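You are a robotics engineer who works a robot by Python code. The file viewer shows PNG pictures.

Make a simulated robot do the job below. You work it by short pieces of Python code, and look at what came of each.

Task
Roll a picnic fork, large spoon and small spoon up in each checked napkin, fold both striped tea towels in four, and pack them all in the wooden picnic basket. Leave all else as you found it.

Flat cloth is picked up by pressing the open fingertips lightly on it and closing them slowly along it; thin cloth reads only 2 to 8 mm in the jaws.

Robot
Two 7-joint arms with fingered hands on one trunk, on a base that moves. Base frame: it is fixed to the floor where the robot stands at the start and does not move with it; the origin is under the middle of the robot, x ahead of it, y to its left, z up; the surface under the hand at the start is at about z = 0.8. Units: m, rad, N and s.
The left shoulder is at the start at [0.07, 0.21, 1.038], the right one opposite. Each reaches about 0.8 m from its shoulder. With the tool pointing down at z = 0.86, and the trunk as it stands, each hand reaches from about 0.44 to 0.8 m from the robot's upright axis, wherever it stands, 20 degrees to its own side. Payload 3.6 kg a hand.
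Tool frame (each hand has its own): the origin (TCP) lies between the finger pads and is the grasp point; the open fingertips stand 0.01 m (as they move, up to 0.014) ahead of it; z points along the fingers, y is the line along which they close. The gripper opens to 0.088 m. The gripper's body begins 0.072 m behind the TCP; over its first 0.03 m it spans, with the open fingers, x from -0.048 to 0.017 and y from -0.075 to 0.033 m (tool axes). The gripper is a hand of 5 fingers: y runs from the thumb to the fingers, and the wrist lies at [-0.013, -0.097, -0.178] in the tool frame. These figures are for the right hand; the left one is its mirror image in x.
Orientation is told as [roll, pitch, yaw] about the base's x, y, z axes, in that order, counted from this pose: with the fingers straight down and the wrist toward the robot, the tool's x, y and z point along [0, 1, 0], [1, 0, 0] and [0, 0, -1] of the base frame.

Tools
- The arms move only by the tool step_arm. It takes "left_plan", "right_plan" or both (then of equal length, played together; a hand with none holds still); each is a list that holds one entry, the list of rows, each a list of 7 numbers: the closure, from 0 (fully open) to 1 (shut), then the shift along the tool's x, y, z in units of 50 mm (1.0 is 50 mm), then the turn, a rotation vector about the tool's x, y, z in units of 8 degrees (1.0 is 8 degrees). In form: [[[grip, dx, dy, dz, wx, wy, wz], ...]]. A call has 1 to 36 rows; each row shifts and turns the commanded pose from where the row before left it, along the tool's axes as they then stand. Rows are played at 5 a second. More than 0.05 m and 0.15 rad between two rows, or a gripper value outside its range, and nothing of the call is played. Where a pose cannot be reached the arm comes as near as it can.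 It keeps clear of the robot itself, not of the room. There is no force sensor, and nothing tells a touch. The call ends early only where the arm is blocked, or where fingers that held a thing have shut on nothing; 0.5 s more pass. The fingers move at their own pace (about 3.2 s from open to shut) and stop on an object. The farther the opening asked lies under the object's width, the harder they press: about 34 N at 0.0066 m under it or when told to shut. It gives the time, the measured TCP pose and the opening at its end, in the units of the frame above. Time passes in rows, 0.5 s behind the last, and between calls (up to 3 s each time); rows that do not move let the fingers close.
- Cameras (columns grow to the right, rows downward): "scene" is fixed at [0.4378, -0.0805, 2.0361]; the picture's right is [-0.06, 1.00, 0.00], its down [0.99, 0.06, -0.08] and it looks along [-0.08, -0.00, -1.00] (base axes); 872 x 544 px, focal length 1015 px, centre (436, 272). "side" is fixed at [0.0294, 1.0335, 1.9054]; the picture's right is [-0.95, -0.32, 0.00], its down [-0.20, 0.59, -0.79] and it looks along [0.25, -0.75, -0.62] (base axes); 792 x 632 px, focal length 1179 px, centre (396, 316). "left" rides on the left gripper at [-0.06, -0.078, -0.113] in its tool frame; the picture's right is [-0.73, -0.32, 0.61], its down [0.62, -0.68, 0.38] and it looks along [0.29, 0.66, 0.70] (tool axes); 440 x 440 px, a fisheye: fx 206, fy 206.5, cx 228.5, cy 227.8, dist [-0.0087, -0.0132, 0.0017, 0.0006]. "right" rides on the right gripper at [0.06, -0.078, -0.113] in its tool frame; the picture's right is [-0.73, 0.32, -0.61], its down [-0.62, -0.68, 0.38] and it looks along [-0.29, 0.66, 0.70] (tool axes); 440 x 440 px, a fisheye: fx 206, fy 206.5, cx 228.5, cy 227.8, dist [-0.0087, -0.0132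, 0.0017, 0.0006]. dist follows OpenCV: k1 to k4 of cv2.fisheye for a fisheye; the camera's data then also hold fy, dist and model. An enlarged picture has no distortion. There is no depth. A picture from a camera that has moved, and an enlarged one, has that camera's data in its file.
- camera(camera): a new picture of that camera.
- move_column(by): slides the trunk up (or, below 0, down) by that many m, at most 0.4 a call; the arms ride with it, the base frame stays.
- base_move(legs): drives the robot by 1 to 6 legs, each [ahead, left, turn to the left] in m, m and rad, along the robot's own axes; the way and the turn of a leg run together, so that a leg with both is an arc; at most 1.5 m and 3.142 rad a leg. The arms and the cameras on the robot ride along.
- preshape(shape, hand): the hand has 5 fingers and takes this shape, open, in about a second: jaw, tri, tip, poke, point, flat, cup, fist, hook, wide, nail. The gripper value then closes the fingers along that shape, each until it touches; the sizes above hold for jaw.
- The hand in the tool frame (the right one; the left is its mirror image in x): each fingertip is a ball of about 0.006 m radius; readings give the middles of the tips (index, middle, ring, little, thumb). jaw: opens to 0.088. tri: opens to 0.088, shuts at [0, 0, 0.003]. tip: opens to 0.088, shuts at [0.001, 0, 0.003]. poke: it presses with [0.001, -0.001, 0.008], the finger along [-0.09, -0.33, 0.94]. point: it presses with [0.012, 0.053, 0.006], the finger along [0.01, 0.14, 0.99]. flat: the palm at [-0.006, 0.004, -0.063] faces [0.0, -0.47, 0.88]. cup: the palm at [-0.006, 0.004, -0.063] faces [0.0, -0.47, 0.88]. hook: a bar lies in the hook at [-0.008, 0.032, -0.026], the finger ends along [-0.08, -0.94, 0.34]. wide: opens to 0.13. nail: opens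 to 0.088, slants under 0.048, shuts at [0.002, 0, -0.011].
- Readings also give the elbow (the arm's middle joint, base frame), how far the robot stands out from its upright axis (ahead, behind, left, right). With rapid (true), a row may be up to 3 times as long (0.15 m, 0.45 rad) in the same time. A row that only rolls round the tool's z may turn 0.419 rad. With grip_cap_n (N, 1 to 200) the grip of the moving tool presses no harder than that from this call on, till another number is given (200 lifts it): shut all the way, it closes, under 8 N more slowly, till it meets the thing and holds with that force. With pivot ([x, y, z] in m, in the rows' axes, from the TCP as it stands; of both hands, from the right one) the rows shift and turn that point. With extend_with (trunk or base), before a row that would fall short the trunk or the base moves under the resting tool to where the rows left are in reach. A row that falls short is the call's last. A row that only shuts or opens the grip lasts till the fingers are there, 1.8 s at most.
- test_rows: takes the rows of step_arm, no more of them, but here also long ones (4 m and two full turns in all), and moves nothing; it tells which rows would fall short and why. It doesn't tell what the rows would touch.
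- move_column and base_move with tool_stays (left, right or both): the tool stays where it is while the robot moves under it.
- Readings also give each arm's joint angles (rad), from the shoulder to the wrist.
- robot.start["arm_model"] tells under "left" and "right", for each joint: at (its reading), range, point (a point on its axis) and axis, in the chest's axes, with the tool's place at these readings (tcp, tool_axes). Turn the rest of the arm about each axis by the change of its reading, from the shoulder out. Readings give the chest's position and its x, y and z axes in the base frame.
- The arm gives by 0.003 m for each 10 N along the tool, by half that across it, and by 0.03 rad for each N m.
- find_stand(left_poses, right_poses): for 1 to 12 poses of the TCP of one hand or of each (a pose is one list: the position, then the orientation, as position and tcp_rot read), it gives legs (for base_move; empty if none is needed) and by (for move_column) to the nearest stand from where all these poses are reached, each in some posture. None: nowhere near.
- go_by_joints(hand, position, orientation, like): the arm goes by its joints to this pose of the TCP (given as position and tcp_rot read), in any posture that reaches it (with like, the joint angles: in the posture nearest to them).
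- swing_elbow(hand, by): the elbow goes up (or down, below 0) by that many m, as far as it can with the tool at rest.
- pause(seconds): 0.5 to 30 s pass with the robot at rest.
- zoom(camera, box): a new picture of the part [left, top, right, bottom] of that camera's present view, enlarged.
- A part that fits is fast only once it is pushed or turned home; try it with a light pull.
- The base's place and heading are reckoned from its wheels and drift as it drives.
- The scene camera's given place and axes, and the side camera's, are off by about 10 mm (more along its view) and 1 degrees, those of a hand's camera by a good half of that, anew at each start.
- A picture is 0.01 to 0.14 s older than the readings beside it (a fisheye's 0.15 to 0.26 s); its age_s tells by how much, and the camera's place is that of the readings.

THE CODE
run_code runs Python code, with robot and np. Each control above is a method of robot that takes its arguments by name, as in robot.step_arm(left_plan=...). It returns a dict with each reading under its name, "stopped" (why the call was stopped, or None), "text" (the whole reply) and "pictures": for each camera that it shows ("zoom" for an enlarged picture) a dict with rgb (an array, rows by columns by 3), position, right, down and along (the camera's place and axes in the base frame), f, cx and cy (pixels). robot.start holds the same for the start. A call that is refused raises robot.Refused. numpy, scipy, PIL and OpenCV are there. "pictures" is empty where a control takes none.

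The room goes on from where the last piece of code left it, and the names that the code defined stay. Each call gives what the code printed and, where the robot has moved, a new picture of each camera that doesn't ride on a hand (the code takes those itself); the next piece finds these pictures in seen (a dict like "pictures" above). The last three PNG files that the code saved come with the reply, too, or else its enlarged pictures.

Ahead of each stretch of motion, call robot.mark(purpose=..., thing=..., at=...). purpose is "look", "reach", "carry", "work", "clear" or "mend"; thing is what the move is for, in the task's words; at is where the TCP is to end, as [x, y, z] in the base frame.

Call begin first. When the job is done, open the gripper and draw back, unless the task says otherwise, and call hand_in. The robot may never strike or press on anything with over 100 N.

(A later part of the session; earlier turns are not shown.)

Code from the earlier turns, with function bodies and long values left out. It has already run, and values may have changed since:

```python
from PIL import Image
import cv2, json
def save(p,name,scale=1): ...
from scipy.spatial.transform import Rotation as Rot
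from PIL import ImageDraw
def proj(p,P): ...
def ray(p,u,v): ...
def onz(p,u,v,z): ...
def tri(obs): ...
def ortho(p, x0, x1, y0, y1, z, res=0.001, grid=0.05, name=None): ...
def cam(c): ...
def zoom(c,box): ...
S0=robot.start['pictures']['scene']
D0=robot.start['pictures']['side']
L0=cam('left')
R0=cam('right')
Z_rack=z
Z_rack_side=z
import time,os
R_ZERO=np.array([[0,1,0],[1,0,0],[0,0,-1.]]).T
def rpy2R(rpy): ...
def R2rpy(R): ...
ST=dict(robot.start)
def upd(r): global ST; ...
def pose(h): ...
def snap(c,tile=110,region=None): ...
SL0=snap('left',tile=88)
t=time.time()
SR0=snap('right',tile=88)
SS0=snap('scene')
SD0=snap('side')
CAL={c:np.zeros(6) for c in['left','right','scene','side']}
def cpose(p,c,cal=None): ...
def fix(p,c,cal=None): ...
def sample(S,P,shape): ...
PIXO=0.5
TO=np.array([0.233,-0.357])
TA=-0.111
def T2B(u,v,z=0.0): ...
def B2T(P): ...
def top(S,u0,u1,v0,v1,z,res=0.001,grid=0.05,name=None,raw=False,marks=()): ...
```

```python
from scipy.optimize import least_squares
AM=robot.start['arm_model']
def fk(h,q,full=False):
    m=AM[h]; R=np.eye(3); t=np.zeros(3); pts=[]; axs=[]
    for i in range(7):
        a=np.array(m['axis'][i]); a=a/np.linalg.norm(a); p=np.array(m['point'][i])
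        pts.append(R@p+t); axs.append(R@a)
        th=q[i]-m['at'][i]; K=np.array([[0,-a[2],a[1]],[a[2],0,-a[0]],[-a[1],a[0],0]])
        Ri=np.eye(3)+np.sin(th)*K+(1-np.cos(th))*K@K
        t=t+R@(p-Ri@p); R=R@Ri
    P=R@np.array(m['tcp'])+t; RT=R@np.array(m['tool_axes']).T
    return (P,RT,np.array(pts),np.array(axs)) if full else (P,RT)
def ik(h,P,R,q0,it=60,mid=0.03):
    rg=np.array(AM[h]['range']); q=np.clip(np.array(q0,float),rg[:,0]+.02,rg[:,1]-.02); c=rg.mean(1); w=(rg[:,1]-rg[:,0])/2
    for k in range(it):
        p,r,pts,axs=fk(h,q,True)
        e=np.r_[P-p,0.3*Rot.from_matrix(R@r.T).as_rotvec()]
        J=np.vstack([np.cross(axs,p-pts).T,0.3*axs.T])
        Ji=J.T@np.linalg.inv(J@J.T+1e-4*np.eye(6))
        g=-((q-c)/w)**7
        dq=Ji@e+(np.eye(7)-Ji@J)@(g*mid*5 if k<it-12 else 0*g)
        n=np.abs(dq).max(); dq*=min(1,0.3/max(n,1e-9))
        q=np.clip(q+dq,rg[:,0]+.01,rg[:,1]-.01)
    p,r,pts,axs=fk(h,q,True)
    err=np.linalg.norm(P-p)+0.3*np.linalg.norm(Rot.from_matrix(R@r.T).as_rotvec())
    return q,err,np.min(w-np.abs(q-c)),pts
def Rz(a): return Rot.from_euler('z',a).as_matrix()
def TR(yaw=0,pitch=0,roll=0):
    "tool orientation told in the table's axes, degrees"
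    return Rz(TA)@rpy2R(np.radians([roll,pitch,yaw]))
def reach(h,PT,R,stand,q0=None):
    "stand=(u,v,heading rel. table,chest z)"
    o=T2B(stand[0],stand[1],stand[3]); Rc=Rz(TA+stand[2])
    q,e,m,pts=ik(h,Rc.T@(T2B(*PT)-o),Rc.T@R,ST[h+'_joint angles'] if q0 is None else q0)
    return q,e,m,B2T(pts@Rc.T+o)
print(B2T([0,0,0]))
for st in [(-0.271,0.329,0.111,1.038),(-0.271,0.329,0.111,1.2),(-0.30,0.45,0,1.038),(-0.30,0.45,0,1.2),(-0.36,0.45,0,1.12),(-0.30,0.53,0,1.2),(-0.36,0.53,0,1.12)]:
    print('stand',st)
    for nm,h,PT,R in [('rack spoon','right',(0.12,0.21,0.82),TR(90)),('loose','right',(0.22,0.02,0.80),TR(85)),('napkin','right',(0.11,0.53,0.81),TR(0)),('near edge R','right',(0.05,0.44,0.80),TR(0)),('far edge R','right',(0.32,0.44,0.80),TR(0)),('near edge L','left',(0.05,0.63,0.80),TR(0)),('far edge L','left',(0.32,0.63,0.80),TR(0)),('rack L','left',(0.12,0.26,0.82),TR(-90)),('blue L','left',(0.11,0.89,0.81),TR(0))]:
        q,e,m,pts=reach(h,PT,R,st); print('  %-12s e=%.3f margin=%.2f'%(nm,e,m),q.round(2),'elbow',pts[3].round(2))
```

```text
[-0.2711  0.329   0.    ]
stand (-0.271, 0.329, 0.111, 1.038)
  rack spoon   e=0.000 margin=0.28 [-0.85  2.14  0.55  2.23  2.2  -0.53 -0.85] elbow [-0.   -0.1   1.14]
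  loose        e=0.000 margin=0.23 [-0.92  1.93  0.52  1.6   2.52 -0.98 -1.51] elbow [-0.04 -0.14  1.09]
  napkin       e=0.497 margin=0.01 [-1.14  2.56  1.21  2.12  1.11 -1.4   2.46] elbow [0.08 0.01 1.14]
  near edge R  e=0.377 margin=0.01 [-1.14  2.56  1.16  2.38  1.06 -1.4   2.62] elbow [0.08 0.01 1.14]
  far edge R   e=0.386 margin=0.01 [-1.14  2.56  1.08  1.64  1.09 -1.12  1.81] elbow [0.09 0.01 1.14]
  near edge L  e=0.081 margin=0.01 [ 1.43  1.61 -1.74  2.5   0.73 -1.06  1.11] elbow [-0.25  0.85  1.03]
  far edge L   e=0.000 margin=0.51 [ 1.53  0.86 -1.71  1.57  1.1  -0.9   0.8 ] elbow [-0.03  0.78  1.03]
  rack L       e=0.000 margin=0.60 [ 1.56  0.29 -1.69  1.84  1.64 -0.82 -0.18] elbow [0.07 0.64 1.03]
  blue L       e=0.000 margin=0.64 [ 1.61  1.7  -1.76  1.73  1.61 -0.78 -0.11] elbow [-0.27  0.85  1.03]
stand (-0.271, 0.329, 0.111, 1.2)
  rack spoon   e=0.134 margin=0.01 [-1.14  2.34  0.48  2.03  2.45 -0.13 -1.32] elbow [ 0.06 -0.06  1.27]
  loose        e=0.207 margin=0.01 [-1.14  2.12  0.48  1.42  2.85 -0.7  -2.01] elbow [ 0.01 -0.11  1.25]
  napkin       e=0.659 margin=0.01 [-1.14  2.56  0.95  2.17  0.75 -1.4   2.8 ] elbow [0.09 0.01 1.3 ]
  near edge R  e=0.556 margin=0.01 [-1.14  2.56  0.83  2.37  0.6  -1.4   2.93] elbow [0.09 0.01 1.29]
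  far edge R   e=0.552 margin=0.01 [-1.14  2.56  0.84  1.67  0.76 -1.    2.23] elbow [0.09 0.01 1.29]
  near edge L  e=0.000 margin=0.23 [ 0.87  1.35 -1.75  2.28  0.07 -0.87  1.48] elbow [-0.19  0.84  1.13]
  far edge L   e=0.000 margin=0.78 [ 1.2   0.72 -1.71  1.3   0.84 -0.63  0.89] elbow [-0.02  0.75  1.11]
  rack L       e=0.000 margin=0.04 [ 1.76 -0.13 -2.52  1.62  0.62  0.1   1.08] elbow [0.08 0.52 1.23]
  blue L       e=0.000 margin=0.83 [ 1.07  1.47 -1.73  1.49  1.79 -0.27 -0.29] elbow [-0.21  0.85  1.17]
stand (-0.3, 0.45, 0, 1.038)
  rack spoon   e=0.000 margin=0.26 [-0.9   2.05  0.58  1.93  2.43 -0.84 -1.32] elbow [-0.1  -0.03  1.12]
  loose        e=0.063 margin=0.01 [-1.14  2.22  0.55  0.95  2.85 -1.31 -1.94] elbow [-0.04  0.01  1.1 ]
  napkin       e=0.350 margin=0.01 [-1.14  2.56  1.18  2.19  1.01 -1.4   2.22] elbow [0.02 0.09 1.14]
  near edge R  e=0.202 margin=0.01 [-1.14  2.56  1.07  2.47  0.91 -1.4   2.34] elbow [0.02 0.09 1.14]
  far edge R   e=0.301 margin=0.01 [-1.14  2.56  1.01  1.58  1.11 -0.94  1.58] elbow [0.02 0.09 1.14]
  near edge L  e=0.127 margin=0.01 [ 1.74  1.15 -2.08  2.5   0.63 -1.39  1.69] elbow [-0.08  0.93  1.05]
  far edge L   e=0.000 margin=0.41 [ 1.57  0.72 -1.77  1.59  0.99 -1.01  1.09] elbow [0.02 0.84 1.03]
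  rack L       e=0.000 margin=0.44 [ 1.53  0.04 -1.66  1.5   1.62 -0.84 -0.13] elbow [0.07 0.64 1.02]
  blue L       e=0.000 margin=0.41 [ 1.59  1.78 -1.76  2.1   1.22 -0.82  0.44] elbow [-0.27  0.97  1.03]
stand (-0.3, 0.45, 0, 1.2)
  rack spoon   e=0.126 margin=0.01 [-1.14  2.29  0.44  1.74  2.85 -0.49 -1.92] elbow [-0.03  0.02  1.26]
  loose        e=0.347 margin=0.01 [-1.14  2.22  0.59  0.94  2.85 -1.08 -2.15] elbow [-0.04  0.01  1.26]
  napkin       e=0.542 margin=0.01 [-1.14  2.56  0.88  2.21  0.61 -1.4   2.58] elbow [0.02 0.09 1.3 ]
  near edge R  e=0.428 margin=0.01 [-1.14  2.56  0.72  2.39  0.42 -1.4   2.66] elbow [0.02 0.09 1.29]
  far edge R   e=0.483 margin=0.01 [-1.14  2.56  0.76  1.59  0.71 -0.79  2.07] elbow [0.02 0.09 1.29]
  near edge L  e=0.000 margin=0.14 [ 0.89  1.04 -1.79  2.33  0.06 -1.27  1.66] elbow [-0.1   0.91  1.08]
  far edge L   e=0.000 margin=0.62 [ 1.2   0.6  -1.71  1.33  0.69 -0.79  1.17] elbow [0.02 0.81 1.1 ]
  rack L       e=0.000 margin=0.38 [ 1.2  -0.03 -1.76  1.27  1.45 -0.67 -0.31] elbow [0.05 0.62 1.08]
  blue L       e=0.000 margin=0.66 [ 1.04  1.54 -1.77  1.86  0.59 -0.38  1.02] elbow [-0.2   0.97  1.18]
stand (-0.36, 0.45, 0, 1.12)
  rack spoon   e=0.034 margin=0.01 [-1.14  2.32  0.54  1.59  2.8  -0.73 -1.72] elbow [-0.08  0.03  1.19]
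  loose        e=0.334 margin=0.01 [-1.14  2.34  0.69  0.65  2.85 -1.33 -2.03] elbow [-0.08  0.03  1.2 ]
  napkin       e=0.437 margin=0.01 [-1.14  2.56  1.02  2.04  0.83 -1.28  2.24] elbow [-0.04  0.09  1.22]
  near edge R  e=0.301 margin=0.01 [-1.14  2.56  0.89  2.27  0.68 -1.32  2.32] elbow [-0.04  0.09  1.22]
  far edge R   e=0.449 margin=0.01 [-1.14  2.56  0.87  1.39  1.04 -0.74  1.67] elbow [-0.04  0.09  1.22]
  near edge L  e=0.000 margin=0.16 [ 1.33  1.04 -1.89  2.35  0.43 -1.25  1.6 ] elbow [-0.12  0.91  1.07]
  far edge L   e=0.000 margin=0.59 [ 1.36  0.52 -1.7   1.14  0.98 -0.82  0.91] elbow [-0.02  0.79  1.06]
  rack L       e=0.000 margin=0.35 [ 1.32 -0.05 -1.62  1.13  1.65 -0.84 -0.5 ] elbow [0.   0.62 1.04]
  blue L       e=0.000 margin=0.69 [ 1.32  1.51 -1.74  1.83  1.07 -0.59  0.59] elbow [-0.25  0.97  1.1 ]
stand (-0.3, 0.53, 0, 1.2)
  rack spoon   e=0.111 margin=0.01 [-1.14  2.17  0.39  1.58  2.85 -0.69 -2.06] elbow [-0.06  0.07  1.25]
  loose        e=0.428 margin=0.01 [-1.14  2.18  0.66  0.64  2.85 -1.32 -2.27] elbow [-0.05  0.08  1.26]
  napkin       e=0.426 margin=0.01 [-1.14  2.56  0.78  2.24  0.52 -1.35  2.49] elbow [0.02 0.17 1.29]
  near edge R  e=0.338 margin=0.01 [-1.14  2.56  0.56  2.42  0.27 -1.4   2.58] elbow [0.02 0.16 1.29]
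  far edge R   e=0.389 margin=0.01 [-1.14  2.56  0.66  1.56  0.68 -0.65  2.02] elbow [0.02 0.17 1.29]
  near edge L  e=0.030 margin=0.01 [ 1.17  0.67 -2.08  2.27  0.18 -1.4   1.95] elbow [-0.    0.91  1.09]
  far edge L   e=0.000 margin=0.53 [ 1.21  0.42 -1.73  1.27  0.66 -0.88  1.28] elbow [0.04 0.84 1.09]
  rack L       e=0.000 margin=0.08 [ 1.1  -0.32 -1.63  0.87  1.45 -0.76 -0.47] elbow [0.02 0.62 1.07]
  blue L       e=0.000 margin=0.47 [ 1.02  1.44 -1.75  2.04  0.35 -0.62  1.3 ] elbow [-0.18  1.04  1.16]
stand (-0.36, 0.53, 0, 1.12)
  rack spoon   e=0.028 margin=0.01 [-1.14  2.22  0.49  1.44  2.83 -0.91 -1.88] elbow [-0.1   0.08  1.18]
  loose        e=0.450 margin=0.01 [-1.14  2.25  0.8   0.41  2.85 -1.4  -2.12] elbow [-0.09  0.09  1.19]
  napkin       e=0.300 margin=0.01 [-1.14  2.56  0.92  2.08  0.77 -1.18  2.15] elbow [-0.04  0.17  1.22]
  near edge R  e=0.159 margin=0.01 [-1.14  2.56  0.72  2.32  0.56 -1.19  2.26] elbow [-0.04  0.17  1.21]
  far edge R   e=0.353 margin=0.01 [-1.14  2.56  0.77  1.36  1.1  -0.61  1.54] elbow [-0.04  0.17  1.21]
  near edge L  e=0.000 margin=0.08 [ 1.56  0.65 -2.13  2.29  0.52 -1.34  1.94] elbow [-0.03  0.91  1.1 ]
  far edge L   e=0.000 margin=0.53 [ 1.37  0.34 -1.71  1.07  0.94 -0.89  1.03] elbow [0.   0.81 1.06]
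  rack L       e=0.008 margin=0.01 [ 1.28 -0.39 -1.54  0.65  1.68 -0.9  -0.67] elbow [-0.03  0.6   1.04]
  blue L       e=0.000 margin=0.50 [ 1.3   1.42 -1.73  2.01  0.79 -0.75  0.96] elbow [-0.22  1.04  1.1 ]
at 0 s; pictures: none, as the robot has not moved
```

```python
qL=np.array(ST['left_joint angles']); pL,RL=fk('left',qL)
import itertools
for sg in itertools.product([1,-1],repeat=4):
    q=qL*np.array([1,1,sg[0],1,sg[1],sg[2],sg[3]]); p,R=fk('right',q)
    if np.linalg.norm(p*[1,-1,1]-pL)<0.02: print(sg,p,pL,R2rpy(R))
rng=np.random.default_rng(0)
def sols(h,PT,R,st,n=14):
    rg=np.array(AM[h]['range']); out=[]
    for i in range(n):
        q,e,m,pts=reach(h,PT,R,st,rng.uniform(rg[:,0]*.8,rg[:,1]*.8))
        if e<0.002: out.append((m,q,pts[3]))
    out.sort(key=lambda x:-x[0]); return out
st=(-0.36,0.45,0,1.12)
for nm,h,PT,R in [('rack spoon','right',(0.12,0.21,0.82),TR(90)),('napkin','right',(0.11,0.53,0.81),TR(0)),('start','right',B2T(ST['right_position']),TR(6))]:
    print(nm)
    for m,q,el in sols(h,PT,R,st): print('   %.2f'%m,q.round(2),el.round(2))
```

```text
(1, 1, 1, 1) [ 0.5402 -0.1613 -0.0631] [ 0.5401  0.1622 -0.0634] [-0.0009 -0.003   0.0008]
(1, -1, -1, 1) [ 0.5346 -0.1572 -0.0659] [ 0.5401  0.1622 -0.0634] [-0.3219  0.9393  2.8249]
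rack spoon
   0.46 [ 1.5   1.04 -1.86  1.59 -0.95  0.95  1.82] [-0.11 -0.01  1.1 ]
   0.28 [ 1.1   1.04 -1.32  1.59 -1.2   1.14  1.93] [-0.13 -0.01  1.05]
   0.26 [ 1.07  1.04 -1.27  1.59 -1.22  1.15  1.94] [-0.13 -0.01  1.04]
   0.25 [ 1.04  1.03 -1.23  1.59  1.91 -1.17 -1.2 ] [-0.13 -0.01  1.04]
   0.23 [ 1.02  1.03 -1.2   1.59 -1.25  1.18  1.95] [-0.13 -0.01  1.03]
   0.06 [ 1.9  -0.2   2.49  1.59  1.43  1.36  0.37] [0.   0.28 1.2 ]
   0.05 [ 1.92 -0.17  2.52  1.59 -1.74 -1.33 -2.77] [0.   0.28 1.2 ]
   0.05 [ 1.92 -0.17  2.52  1.59 -1.74 -1.33 -2.77] [0.   0.28 1.2 ]
   0.04 [-1.12  2.42  0.38  1.59 -0.09  0.71  1.25] [-0.07  0.05  1.2 ]
napkin
   0.18 [ 1.65  0.01 -2.08  1.73  0.89 -1.23  1.99] [0.01 0.26 1.13]
   0.18 [ 1.65  0.01 -2.08  1.73  0.89 -1.24  1.98] [0.01 0.26 1.13]
start
   0.42 [-0.71  2.14  0.5   1.5   1.93 -0.69  0.16] [-0.16 -0.01  1.24]
   0.41 [-0.75  2.11  0.57  1.5   1.87 -0.73  0.18] [-0.16 -0.01  1.23]
   0.39 [ 1.86  1.2  -1.76  1.51  1.53 -1.03  0.23] [-0.16 -0.03  1.16]
   0.24 [ 2.1  -0.16  2.1   1.5   1.67  1.09  1.65] [-0.02  0.26  1.26]
   0.22 [ 2.05 -0.18  2.02  1.5   1.73  1.15  1.66] [-0.01  0.27  1.25]
   0.21 [ 1.4   1.17 -1.14  1.51  1.36 -1.2   0.21] [-0.15 -0.03  1.11]
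   0.21 [ 1.4   1.17 -1.14  1.51  1.36 -1.21  0.21] [-0.15 -0.03  1.11]
at 0 s; pictures: none, as the robot has not moved
```

```python
def equalize(S):
    if S.get('eq'): return S
    F=S['full']; Ff=np.asarray(F['rgb']).astype(np.float32)
    for p in S['tiles']:
        H,W=p['rgb'].shape[:2]; us,vs=np.meshgrid(np.arange(8,W,12),np.arange(8,H,12))
        d=np.stack([(us-p['cx'])/p['f'],(vs-p['cy'])/p['f'],np.ones_like(us)],-1).reshape(-1,3)@np.stack([p['right'],p['down'],p['along']])
        uv=proj(F,np.asarray(p['position'])+d); ok=(uv[:,0]>1)&(uv[:,0]<Ff.shape[1]-2)&(uv[:,1]>1)&(uv[:,1]<Ff.shape[0]-2)
        a=Ff[uv[ok,1].astype(int),uv[ok,0].astype(int)]; b=cv2.blur(np.asarray(p['rgb']),(5,5))[vs.ravel()[ok],us.ravel()[ok]].astype(np.float32)
        m=(a.min(1)>12)&(b.min(1)>12)&(b.max(1)<250)
        if m.sum()>20:
            g=np.median(a[m]/b[m],0); p['rgb']=np.clip(np.asarray(p['rgb'])*g,0,255).astype(np.uint8)
    S['eq']=True; return S
for S in (SL0,SR0,SS0,SD0): equalize(S)
def tabmask(im):
    hsv=cv2.cvtColor(cv2.GaussianBlur(im,(0,0),1.2),cv2.COLOR_RGB2HSV)
    return (hsv[...,0]>=9)&(hsv[...,0]<=18)&(hsv[...,1]>70)&(hsv[...,2]>50)
def hp(im,s1=1.5,s2=6):
    g=np.log(im.astype(np.float32).mean(-1)+5); return cv2.GaussianBlur(g,(0,0),s1)-cv2.GaussianBlur(g,(0,0),s2)
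ims=[top(S,-0.05,0.45,-0.05,0.8,0.795,res=0.001,raw=True) for S in (SS0,SR0,SL0,SD0)]
v=[np.clip(128+hp(i)*3000,0,255).astype(np.uint8) for i in ims]
Image.fromarray(np.vstack([np.hstack(v[:2]),np.hstack(v[2:])])).save('a.png')
```

```text
at 0 s; pictures: a.png
```

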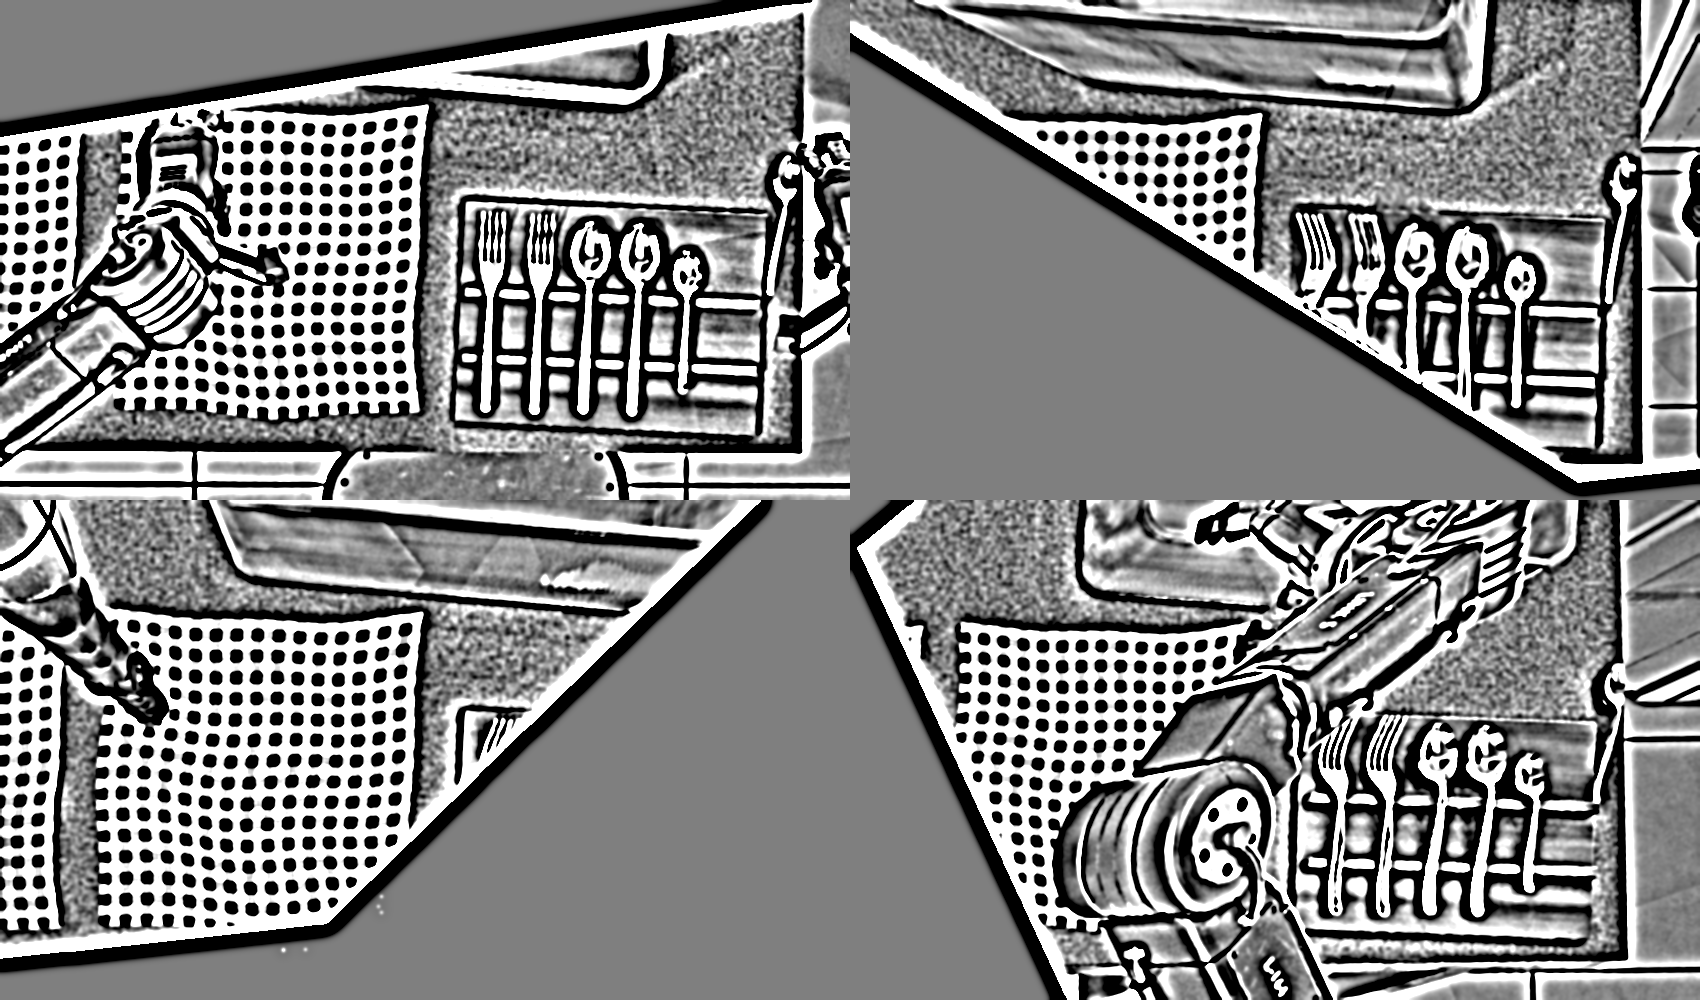

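```python
ZT=0.795
def texmap(S,box,res):
    im=top(S,*box,ZT,res=res,raw=True)
    g=np.log(im.astype(np.float32).mean(-1)+5)
    m=tabmask(im)
    gs=cv2.GaussianBlur(g,(0,0),1.5); gr=np.hypot(cv2.Sobel(gs,cv2.CV_32F,1,0),cv2.Sobel(gs,cv2.CV_32F,0,1))/8
    m&=gr<0.02
    m=cv2.erode(m.astype(np.uint8),np.ones((5,5),np.uint8)).astype(np.float32)
    f=lambda s:cv2.GaussianBlur(g*m,(0,0),s)/np.maximum(cv2.GaussianBlur(m,(0,0),s),1e-3)
    t=np.clip((f(1.1)-f(4))*m,-0.04,0.04)
    return t.astype(np.float32),m
def match(SA,SB,box=(0,0.7,0,1.44),res=0.001,win=16,srch=30,step=24,thr=0.55):
    for S in (SA,SB):
        key=(box,res,ZT,tuple(CAL[S['cam']].round(5)))
        if S.get('texkey')!=key: S['tex']=texmap(S,box,res); S['texkey']=key
    (a,ma),(b,mb)=SA['tex'],SB['tex']; bp=np.pad(b,srch); out=[]
    for r in range(win,a.shape[0]-win,step):
        for c in range(win,a.shape[1]-win,step):
            if ma[r-win:r+win+1,c-win:c+win+1].mean()<0.75 or mb[r-win:r+win+1,c-win:c+win+1].mean()<0.3: continue
            s=cv2.matchTemplate(bp[r-win:r+win+1+2*srch,c-win:c+win+1+2*srch],a[r-win:r+win+1,c-win:c+win+1],cv2.TM_CCOEFF_NORMED)
            s=np.nan_to_num(s); i,j=np.unravel_index(s.argmax(),s.shape)
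            if s[i,j]<thr or s[i,j]>0.999 or min(i,j)<1 or max(i,j)>=2*srch: continue
            di=0.5*(s[i-1,j]-s[i+1,j])/(s[i-1,j]-2*s[i,j]+s[i+1,j]); dj=0.5*(s[i,j-1]-s[i,j+1])/(s[i,j-1]-2*s[i,j]+s[i,j+1])
            out.append((box[1]-r*res,box[3]-c*res,box[1]-(r+i+di-srch)*res,box[3]-(c+j+dj-srch)*res,s[i,j]))
    return np.array(out).reshape(-1,5)
def camdir(S,P):
    o,Rc=cpose(S['full'],S['cam']); d=(P-o)@Rc; return d/np.linalg.norm(d,axis=1,keepdims=True)
PAIRS=[]
def addpair(SA,SB,tol=0.004,**k):
    m=match(SA,SB,**k)
    if len(m)<4: print(SA['cam'],SB['cam'],'few',len(m)); return
    H,inl=cv2.estimateAffine2D(m[:,:2].astype(np.float32)*1000,m[:,2:4].astype(np.float32)*1000,ransacReprojThreshold=tol*1000)
    m=m[inl.ravel()>0]
    print(SA['cam'],SB['cam'],len(inl),len(m),'shift',(m[:,2:4]-m[:,:2]).mean(0),'sd',(m[:,2:4]-m[:,:2]).std(0),'score',m[:,4].mean().round(2))
    PAIRS.append((SA,SB,camdir(SA,T2B(m[:,0],m[:,1],ZT)),camdir(SB,T2B(m[:,2],m[:,3],ZT))))
for A,B in itertools.combinations([SS0,SR0,SL0,SD0],2): addpair(A,B,thr=0.45)
```

```text
scene right 49 47 shift [-0.0073  0.014 ] sd [0.0012 0.0008] score 0.81
scene left 19 19 shift [-0.0099  0.0056] sd [0.0021 0.0042] score 0.82
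scene side 26 24 shift [-0.0135  0.0244] sd [0.0039 0.006 ] score 0.79
right left 17 17 shift [-0.0001 -0.0111] sd [0.0006 0.0011] score 0.8
right side 45 41 shift [-0.0088  0.016 ] sd [0.0029 0.0033] score 0.79
left side 30 30 shift [-0.0166  0.0037] sd [0.0023 0.0019] score 0.81
at 0 s; pictures: none, as the robot has not moved
```

```python
CAMS=['left','right','scene','side']
PTS=[]   # (S, direction in camera axes, known point, sigma in m)
FREE=[]  # snaps whose place gets its own small shift (base driven)
def ba(verbose=True):
    global ZT
    x0=np.r_[np.concatenate([CAL[c] for c in CAMS]),ZT]
    sig=np.r_[[0.004]*3+[0.007]*3,[0.004]*3+[0.007]*3,[0.008,0.008,0.015]+[0.014]*3,[0.008,0.008,0.015]+[0.014]*3]
    snaps=[]
    for A,B,_,_ in PAIRS:
        for S in (A,B):
            if S['cam'] in('left','right') and not any(S is s for s in snaps): snaps.append(S)
    idx={id(S):i for i,S in enumerate(snaps)}
    x0=np.r_[x0,np.zeros(6*len(snaps))]
    def cp(S,x):
        i=CAMS.index(S['cam']); o,Rc=cpose(S['full'],S['cam'],x[6*i:6*i+6])
        if id(S) in idx:
            d=x[25+6*idx[id(S)]:31+6*idx[id(S)]]; o=o+d[:3]; Rc=Rot.from_rotvec(d[3:]).as_matrix()@Rc
        return o,Rc
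    def res(x,parts=False):
        r=[]
        for A,B,da,db in PAIRS:
            P=[]
            for S,d in((A,da),(B,db)):
                o,Rc=cp(S,x); D=d@Rc.T; P.append(o+D*((x[24]-o[2])/D[:,2])[:,None])
            r.append((P[0]-P[1])[:,:2].ravel()/(0.0004*max(1,np.sqrt(len(da)/20))))
        for S,d,P,s in PTS:
            i=CAMS.index(S['cam']); o,Rc=cpose(S['full'],S['cam'],x[6*i:6*i+6]); r.append(np.cross(Rc@d,P-o)/s)
        if parts: return r
        r.append(x[:24]/sig); r.append([(x[24]-0.798)/0.02])
        for S in snaps: r.append(x[25+6*idx[id(S)]:31+6*idx[id(S)]]/S.get('sig',np.array([0.0007]*3+[0.002]*3)))
        return np.concatenate(r)
    s=least_squares(res,x0,x_scale=0.01,loss='soft_l1')
    cov=np.linalg.inv(s.jac.T@s.jac); sd=np.sqrt(np.diag(cov))
    for i,c in enumerate(CAMS):
        CAL[c]=s.x[6*i:6*i+6].copy()
        if verbose: print(c,CAL[c]*1000,'sd',(sd[6*i:6*i+6]*1000).round(1))
    ZT=float(s.x[24]); print('ZT',ZT,'sd',sd[24])
    if verbose: print('rms',[round(float(np.sqrt(np.mean(r**2))),2) for r in res(s.x,True)])
    for S in snaps: S['adj']=s.x[25+6*idx[id(S)]:31+6*idx[id(S)]]
ba()
def tips(h):
    P,R=pose(h); return P+np.array(ST[h+'_fingertips'])@R.T
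def ztip(c,P,half):
    S={'left':SL0,'right':SR0,'scene':SS0,'side':SD0}[c]; uv=proj(fix(S['full'],c),P)[0]
    H,W=S['full']['rgb'].shape[:2]
    return zoom(c,[int(uv[0]-half),int(uv[1]-half*H/W),int(uv[0]+half),int(uv[1]+half*H/W)])
def drawtips(z,c,T,r=0.006):
    I=Image.fromarray(np.asarray(z['rgb']).astype(np.uint8)); d=ImageDraw.Draw(I); q=fix(z,c)
    for P in T:
        dd=P-q['position']; dd/=np.linalg.norm(dd); a=np.cross(dd,[0.1,0.2,1]); a/=np.linalg.norm(a); b=np.cross(dd,a)
        th=np.linspace(0,2*np.pi,24); uv=proj(q,P+r*(np.cos(th)[:,None]*a+np.sin(th)[:,None]*b))
        for p in uv: d.ellipse([p[0]-1,p[1]-1,p[0]+1,p[1]+1],fill=(255,0,0))
    return I
ZTIP={}
row=[]
for c in('left','right'):
    T=tips(c)
    for k in(4,1):
        z=ztip(c,T[k],30); ZTIP[c,k]=z; row.append(np.asarray(drawtips(z,c,T)))
Image.fromarray(np.vstack([np.hstack(row[:2]),np.hstack(row[2:])])).save('a.png')
row=[]
for h in('left','right'):
    z=ztip('side',tips(h)[[1,4]].mean(0),70); ZTIP['side',h]=z; row.append(np.asarray(drawtips(z,'side',tips(h))))
Image.fromarray(np.hstack(row)).save('b.png')
```

```text
left [ 2.9403 -1.4158  0.6233  0.2429 -3.8284 -3.2235] sd [3.4 3.  3.  3.3 2.7 3.5]
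right [-0.5132 -1.4408 -1.3555  2.5973  2.166   4.6331] sd [3.1 3.5 3.1 3.6 2.8 3.6]
scene [ 6.2575 -4.3283 16.4468  1.1062  3.4446 -5.8888] sd [4.6 6.2 8.3 5.2 3.1 4.2]
side [-1.895  -3.6133  0.9485  7.6056  2.6707 11.6456] sd [ 5.4  3.6 12.2  1.2  3.4  2.7]
ZT 0.8078089342628119 sd 0.0040587529612398365
rms [0.42, 0.39, 4.5, 0.46, 0.3, 0.42]
at 0 s; pictures: a.png, b.png
```

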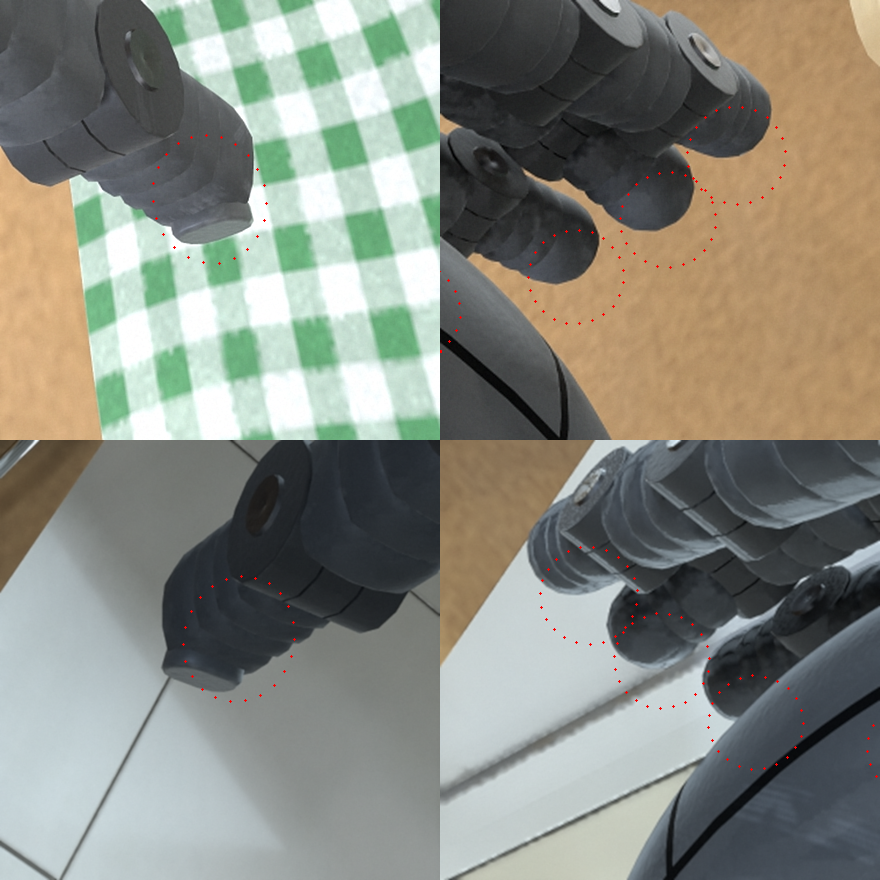

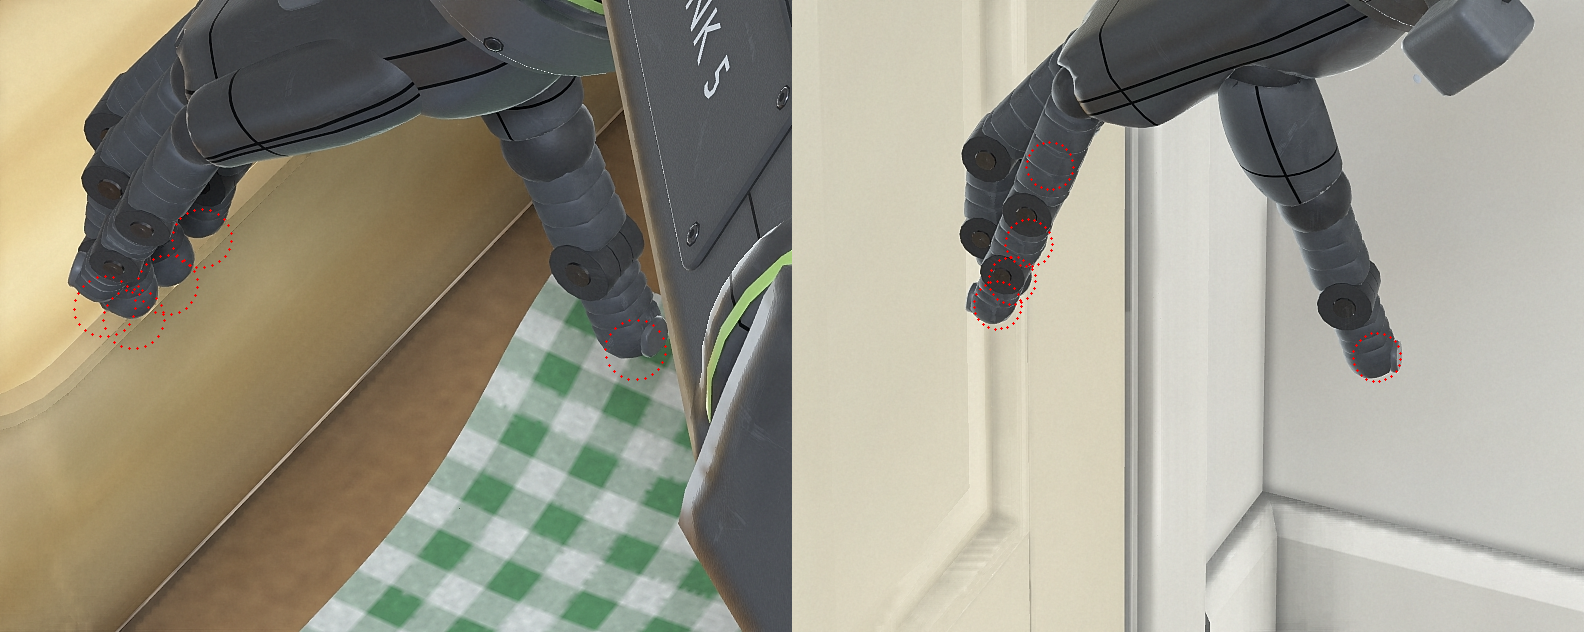

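```python
def zdir(z,u,v):
    d=np.array([(u-z['cx'])/z['f'],(v-z['cy'])/z['f'],1]); return d/np.linalg.norm(d)
TL,TRr=tips('left'),tips('right')
PTS=[(SL0,zdir(ZTIP['left',4],198,184),TL[4],0.0012),(SL0,zdir(ZTIP['left',1],287,112),TL[0],0.0015),(SL0,zdir(ZTIP['left',1],208,186),TL[1],0.0015),(SL0,zdir(ZTIP['left',1],114,239),TL[2],0.0015),
 (SR0,zdir(ZTIP['right',4],219,192),TRr[4],0.0012),(SR0,zdir(ZTIP['right',1],133,110),TRr[0],0.0015),(SR0,zdir(ZTIP['right',1],213,183),TRr[1],0.0015),(SR0,zdir(ZTIP['right',1],308,234),TRr[2],0.0015),
 (SD0,zdir(ZTIP['side','left'],627,331),TL[4],0.0015),(SD0,zdir(ZTIP['side','left'],130,290),TL[1],0.0015),(SD0,zdir(ZTIP['side','right'],580,355),TRr[4],0.0015),(SD0,zdir(ZTIP['side','right'],202,301),TRr[0],0.0015)]
ba()
PAIRS=[]
for A,B in itertools.combinations([SS0,SR0,SL0,SD0],2): addpair(A,B,thr=0.6,srch=10,tol=0.002)
ba()
top(SS0,-0.03,0.36,-0.03,0.42,ZT+0.02,res=0.0005,grid=0.05,name='a.png')
top(SD0,-0.03,0.36,-0.03,0.42,ZT+0.02,res=0.0005,grid=0.05,name='b.png')
top(SR0,-0.03,0.36,-0.03,0.42,ZT+0.02,res=0.0005,grid=0.05,name='c.png')
```

```text
left [ 5.2731  1.4488  1.3983 -2.8396 -4.8093 -6.15  ] sd [0.9 0.8 1.4 2.6 2.5 2.6]
right [0.8574 3.1399 1.0175 4.2278 0.4642 2.138 ] sd [0.9 1.  1.5 3.2 2.6 2.7]
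scene [ 5.0905 -5.0174 12.2185  2.4517  2.3252 -9.786 ] sd [3.9 6.3 3.7 5.3 2.9 2.5]
side [ 4.3374 -1.2046 -5.8376  7.9147  0.1393  8.726 ] sd [3.8 2.1 5.8 1.2 2.4 1.7]
ZT 0.8027682801655722 sd 0.0016408473083082133
rms [0.41, 0.38, 4.6, 0.45, 0.29, 0.39, 0.78, 0.8, 0.32, 0.55, 1.08, 0.61, 0.24, 0.82, 0.36, 2.82, 0.27, 0.15]
scene right 50 49 shift [-0.     -0.0008] sd [0.0003 0.0003] score 0.83
scene left 18 18 shift [-0.0003  0.001 ] sd [0.0001 0.0001] score 0.83
scene side 34 30 shift [-0.0001 -0.0001] sd [0.0004 0.0002] score 0.83
right left 18 18 shift [-0.0005  0.0019] sd [0.0001 0.0001] score 0.79
right side 47 43 shift [-0.      0.0007] sd [0.0002 0.0001] score 0.83
left side 26 26 shift [ 0.0005 -0.001 ] sd [0.0001 0.0002] score 0.87
left [ 4.8475  1.6503  1.1787 -3.4713 -2.208  -6.3698] sd [0.8 0.8 1.3 2.7 2.4 2.6]
right [ 1.6288  3.4481  1.099   4.5493 -3.2315  2.1032] sd [0.9 0.9 1.4 2.7 2.4 2.6]
scene [10.1307  7.2624  9.5772 13.4262 -1.4218 -8.9276] sd [3.3 5.1 3.3 4.2 2.5 2.4]
side [-1.1882 -1.5105 -2.9381  7.9016  3.5823  5.7243] sd [3.3 1.6 5.2 0.8 2.1 1.6]
ZT 0.803070400496465 sd 0.0015979065939908598
rms [0.33, 0.22, 0.17, 0.27, 0.15, 0.19, 0.9, 0.71, 0.21, 0.43, 1.17, 0.51, 0.14, 0.72, 0.38, 2.76, 0.11, 0.11]
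at 0 s; pictures: a.png, b.png, c.png
```

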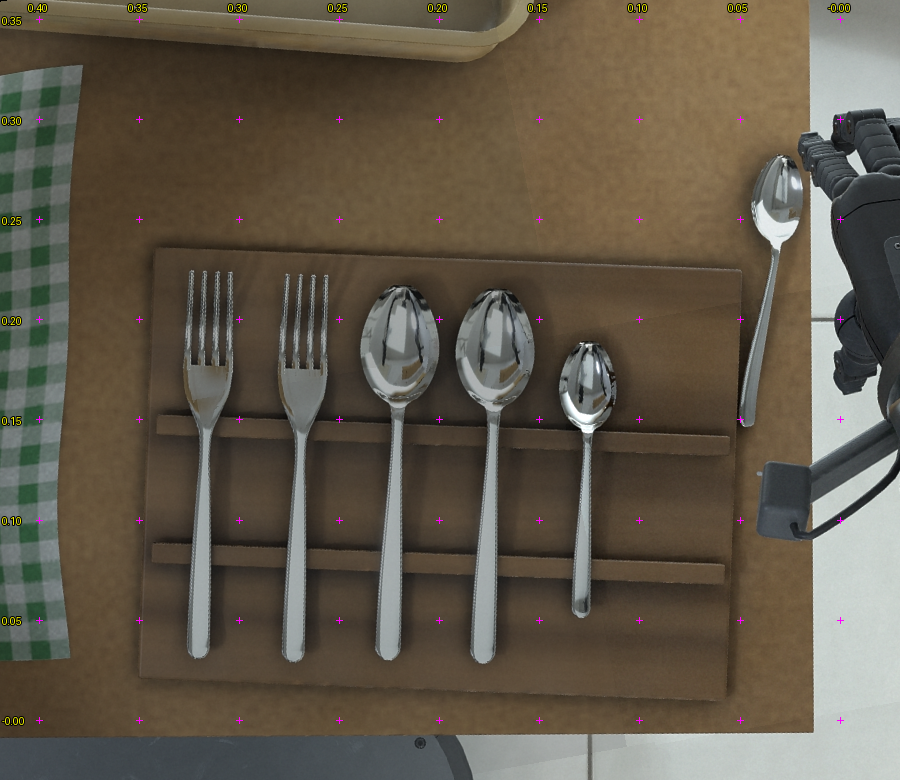

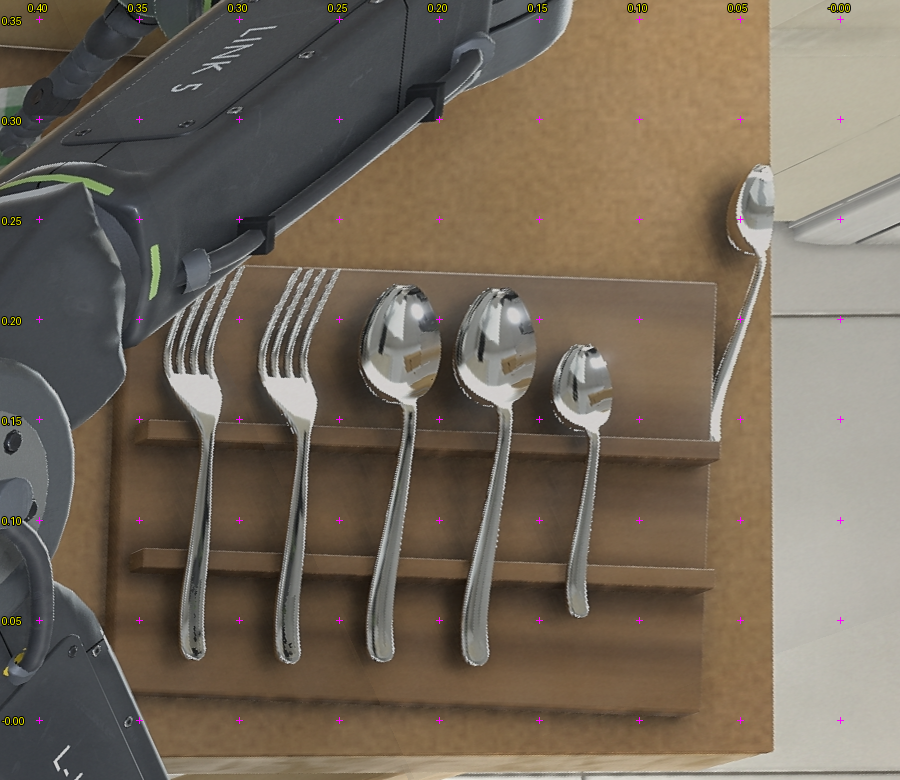

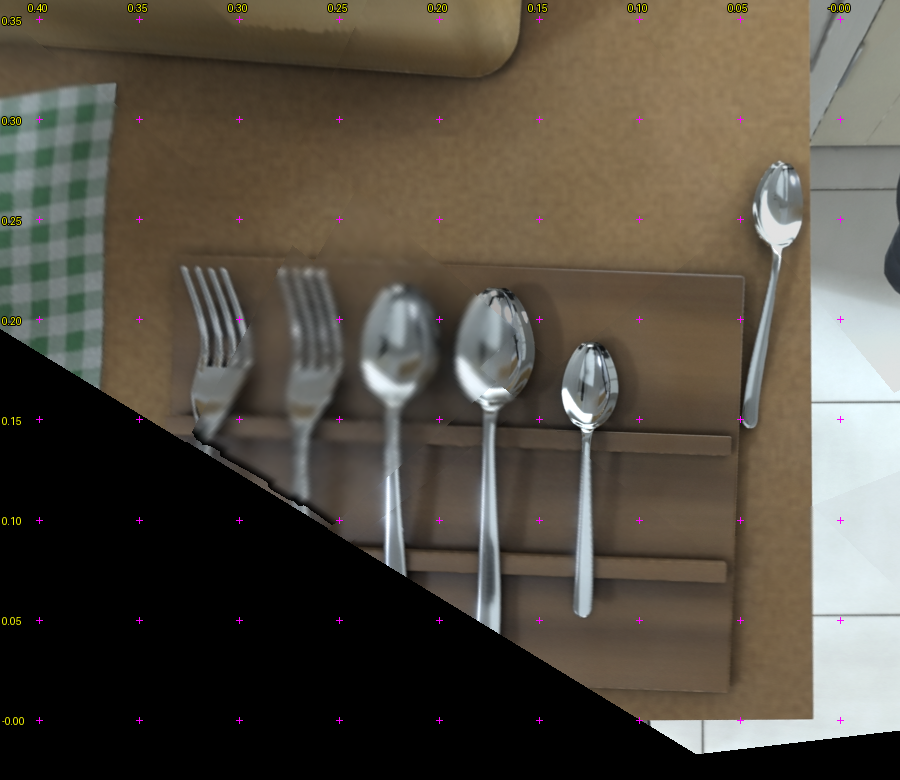

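```python
def tri_top(obs,z):
    "obs: (snap,u,v) of a point as it shows in top views made at height z -> table coords"
    A=np.zeros((3,3)); b=np.zeros(3); L=[]
    for S,u,v in obs:
        o,_=cpose(S['full'],S['cam'])
        if 'shift' in S: o=S['shift'](fix(S['full'],S['cam']))['position']
        D=T2B(u,v,z)-o; D/=np.linalg.norm(D); M=np.eye(3)-np.outer(D,D); A+=M; b+=M@o; L.append((o,D))
    X=np.linalg.solve(A,b); return B2T(X),np.array([np.linalg.norm(np.cross(D,X-o)) for o,D in L]).round(4)
def px(S,c,r,u1=0.36,v1=0.42,res=0.0005): return (S,u1-r*res,v1-c*res)
z=ZT+0.02
for nm,o in [('board corner',[px(SS0,741,269),px(SD0,716,283),px(SR0,744,276)]),('rail end',[px(SS0,729,446),px(SD0,719,450),px(SR0,731,446)]),
 ('table corner',[px(SS0,813,732),px(SD0,773,752),px(SR0,813,719)]),
 ('fork1',[px(SS0,202,490),px(SD0,203,490)]),('fork2',[px(SS0,298,490),px(SD0,298,490)]),('spoon1',[px(SS0,395,490),px(SD0,400,490)]),('spoon2',[px(SS0,490,490),px(SD0,496,490),px(SR0,489,490)]),('small',[px(SS0,585,490),px(SD0,588,490),px(SR0,586,490)]),
 ('spoon1 end',[px(SS0,388,660),px(SD0,380,662)]),('spoon1 tip',[px(SS0,402,285),px(SD0,404,286)]),('spoon1 neck',[px(SS0,398,410),px(SD0,409,408)]),
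 ('fork1 end',[px(SS0,199,658),px(SD0,193,660)]),('fork2 tip',[px(SS0,327,274),px(SD0,337,269)]),
 ('loose neck',[px(SS0,776,252),px(SD0,760,260),px(SR0,777,254)]),('loose mid',[px(SS0,762,330),px(SD0,737,340),px(SR0,764,333)]),('loose end',[px(SS0,747,426),px(SD0,713,441),px(SR0,750,428)]),('loose tip',[px(SS0,783,155),px(SD0,762,165),px(SR0,782,161)])]:
    print(nm,*tri_top(o,z))
top(SL0,0.25,0.8,0.05,0.65,0.89,res=0.001,name='a.png')
top(SR0,0.25,0.8,0.05,0.65,0.89,res=0.001,name='b.png')
top(SD0,0.25,0.8,0.05,0.65,0.89,res=0.001,name='c.png')
```

```text
board corner [0.2258 0.0462 0.8097] [0.0005 0.0003 0.0003]
rail end [0.137  0.0542 0.8179] [0.0003 0.0003 0.0004]
table corner [-0.0093  0.008   0.8021] [0.0003 0.0002 0.0002]
fork1 [0.1149 0.3189 0.8235] [0.0001 0.0001]
fork2 [0.115  0.271  0.8231] [0. 0.]
spoon1 [0.1146 0.2224 0.8251] [0.0006 0.0006]
spoon2 [0.1148 0.1749 0.8253] [0.0005 0.0008 0.0004]
small [0.1149 0.1272 0.8238] [0.0005 0.0004 0.0003]
spoon1 end [0.0299 0.2259 0.8194] [0.0004 0.0004]
spoon1 tip [0.2171 0.2188 0.8237] [0.0004 0.0004]
spoon1 neck [0.1544 0.221  0.8279] [0.0008 0.0008]
fork1 end [0.0308 0.3206 0.8202] [0.0002 0.0002]
fork2 tip [0.2228 0.2567 0.8282] [0. 0.]
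loose neck [0.2348 0.03   0.8151] [0.0004 0.0004 0.0008]
loose mid [0.1958 0.036  0.8105] [0.0006 0.0006 0.0004]
loose end [0.1468 0.0426 0.8058] [0.0003 0.0006 0.0006]
loose tip [0.2836 0.0266 0.8132] [0.0005 0.0003 0.0006]
at 0 s; pictures: a.png, b.png, c.png
```

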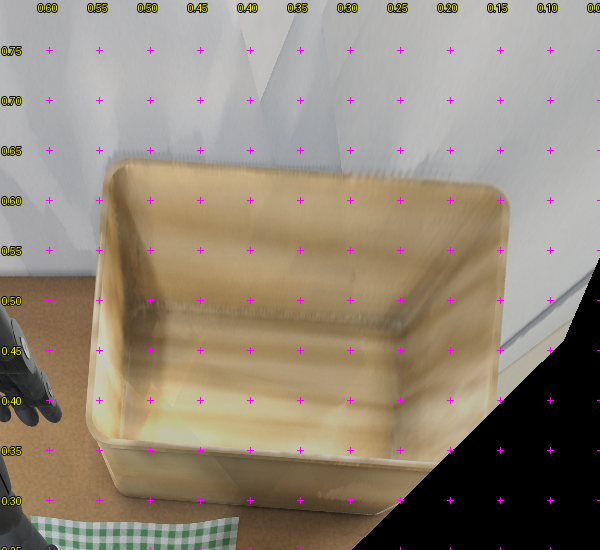

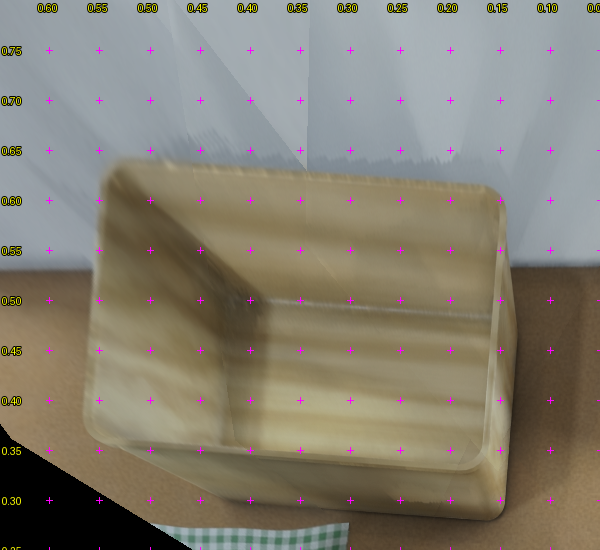

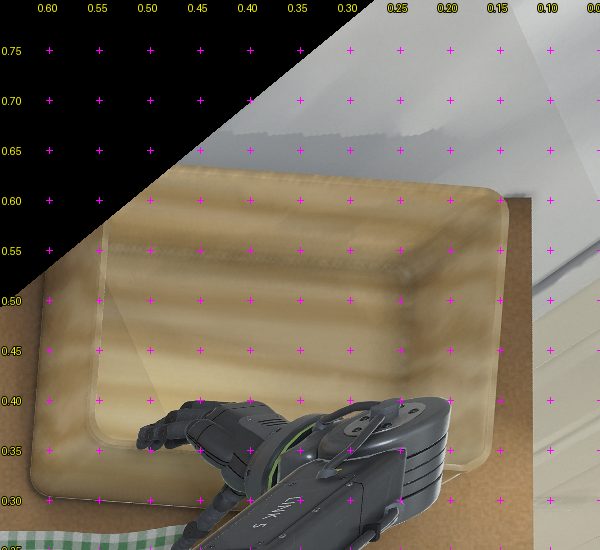

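```python
QG=np.array([1.5,0.9,-1.75,1.7,1.1,-0.9,0.8])
tests=[('spoon2','right',(0.12,0.175,0.822),TR(88)),('fork2','right',(0.12,0.27,0.822),TR(88)),('loose','right',(0.23,0.03,0.812),TR(81)),('green','right',(0.115,0.52,0.82),TR(0)),
('nearR','right',(0.04,0.44,0.81),TR(0)),('farR','right',(0.31,0.44,0.81),TR(0)),('overR','right',(-0.03,0.44,0.83),TR(0,25)),('nearL','left',(0.04,0.63,0.81),TR(0)),('farL','left',(0.31,0.63,0.81),TR(0)),('overL','left',(-0.03,0.63,0.83),TR(0,25)),
('smallL','left',(0.115,0.127,0.822),TR(-92)),('spoon1L','left',(0.12,0.222,0.822),TR(-92)),('blueL','left',(0.11,0.90,0.82),TR(0))]
print(TR(0,25)[:,2])
print(' '*28+' '.join('%7s'%t[0] for t in tests))
for u in(-0.36,-0.42):
  for v in(0.36,0.42,0.48,0.535):
    for zc in(1.038,1.12,1.2):
        out=[]
        for nm,h,PT,R in tests:
            q,e,m,pts=reach(h,PT,R,(u,v,0,zc),QG); out.append('%7.2f'%(m if e<0.002 else -e))
        print('%-27s'%str((u,v,zc)),' '.join(out))
```

```text
[-0.42    0.0468 -0.9063]
                             spoon2   fork2   loose   green   nearR    farR   overR   nearL    farL   overL  smallL spoon1L   blueL
(-0.36, 0.36, 1.038)           0.33    0.42    0.06    0.19    0.21    0.26    0.31    0.04    0.48    0.01    0.22    0.46    0.62
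(-0.36, 0.36, 1.12)            0.43    0.52    0.11    0.16    0.14    0.18    0.28    0.14    0.61    0.12    0.19    0.52    0.87
(-0.36, 0.36, 1.2)             0.52    0.61    0.04    0.14    0.07   -0.02    0.23    0.32    0.77    0.26    0.10    0.46    0.95
(-0.36, 0.42, 1.038)           0.26    0.37   -0.04    0.23    0.21    0.33    0.31   -0.01    0.44    0.03   -0.07    0.34    0.60
(-0.36, 0.42, 1.12)            0.36    0.47   -0.06    0.19    0.12    0.41    0.28    0.11    0.55    0.09   -0.12    0.31    0.79
(-0.36, 0.42, 1.2)             0.44    0.56   -0.03    0.15    0.06    0.31    0.23    0.29    0.70    0.22   -0.26    0.24    0.93
(-0.36, 0.48, 1.038)           0.17    0.30   -0.14    0.24    0.17    0.35    0.20    0.02    0.40    0.05   -0.42    0.10    0.54
(-0.36, 0.48, 1.12)            0.28    0.41   -0.07    0.19    0.09    0.43    0.25    0.08    0.49    0.10   -0.35    0.06    0.62
(-0.36, 0.48, 1.2)             0.35    0.49   -0.07    0.15    0.03    0.53    0.21    0.13    0.63    0.18   -0.40   -0.10    0.76
(-0.36, 0.535, 1.038)          0.09    0.23   -0.14    0.22    0.08    0.37    0.11    0.08    0.37    0.11   -0.46   -0.11    0.42
(-0.36, 0.535, 1.12)           0.19    0.34   -0.09    0.18    0.06    0.45    0.16    0.06    0.45    0.16   -0.47   -0.32    0.50
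(-0.36, 0.535, 1.2)            0.25    0.41   -0.10    0.15    0.04    0.59    0.19    0.04    0.59    0.19   -0.49   -0.23    0.65
(-0.42, 0.36, 1.038)           0.26    0.34   -0.04    0.20    0.23   -0.05    0.28    0.25    0.53    0.09   -0.02    0.37    0.59
(-0.42, 0.36, 1.12)            0.34    0.42   -0.04    0.19    0.18   -0.07    0.28    0.35    0.62    0.20   -0.11    0.38    0.81
(-0.42, 0.36, 1.2)             0.39    0.48   -0.06    0.18    0.13   -0.10    0.25    0.51   -0.01    0.33   -0.18    0.27    0.97
(-0.42, 0.42, 1.038)           0.19    0.29   -0.06    0.24    0.22   -0.01    0.29    0.21    0.50    0.14   -0.09    0.18    0.59
(-0.42, 0.42, 1.12)            0.27    0.37   -0.07    0.22    0.17   -0.03    0.28    0.28    0.64    0.20   -0.28    0.11    0.80
(-0.42, 0.42, 1.2)             0.32    0.43   -0.09    0.22    0.13   -0.07    0.26    0.38   -0.00    0.27   -0.27   -0.12    0.96
(-0.42, 0.48, 1.038)           0.11    0.23   -0.10    0.25    0.20    0.42    0.27    0.18    0.47    0.19   -0.22   -0.22    0.54
(-0.42, 0.48, 1.12)            0.18    0.31   -0.10    0.23    0.15    0.16    0.26    0.18    0.61    0.21   -0.19   -0.22    0.74
(-0.42, 0.48, 1.2)             0.22    0.36   -0.12    0.23    0.13   -0.04    0.25    0.25   -0.01    0.24   -0.17   -0.22    0.91
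(-0.42, 0.535, 1.038)          0.02    0.17   -0.14    0.25    0.18    0.45    0.24    0.18    0.45    0.24   -0.35   -0.12    0.48
(-0.42, 0.535, 1.12)           0.09    0.24   -0.14    0.23    0.15    0.51    0.24    0.15    0.51    0.24   -0.36   -0.21    0.65
(-0.42, 0.535, 1.2)            0.11    0.29   -0.15    0.25    0.17   -0.02    0.24    0.17   -0.02    0.24   -0.37   -0.30    0.80
at 0 s; pictures: none, as the robot has not moved
```

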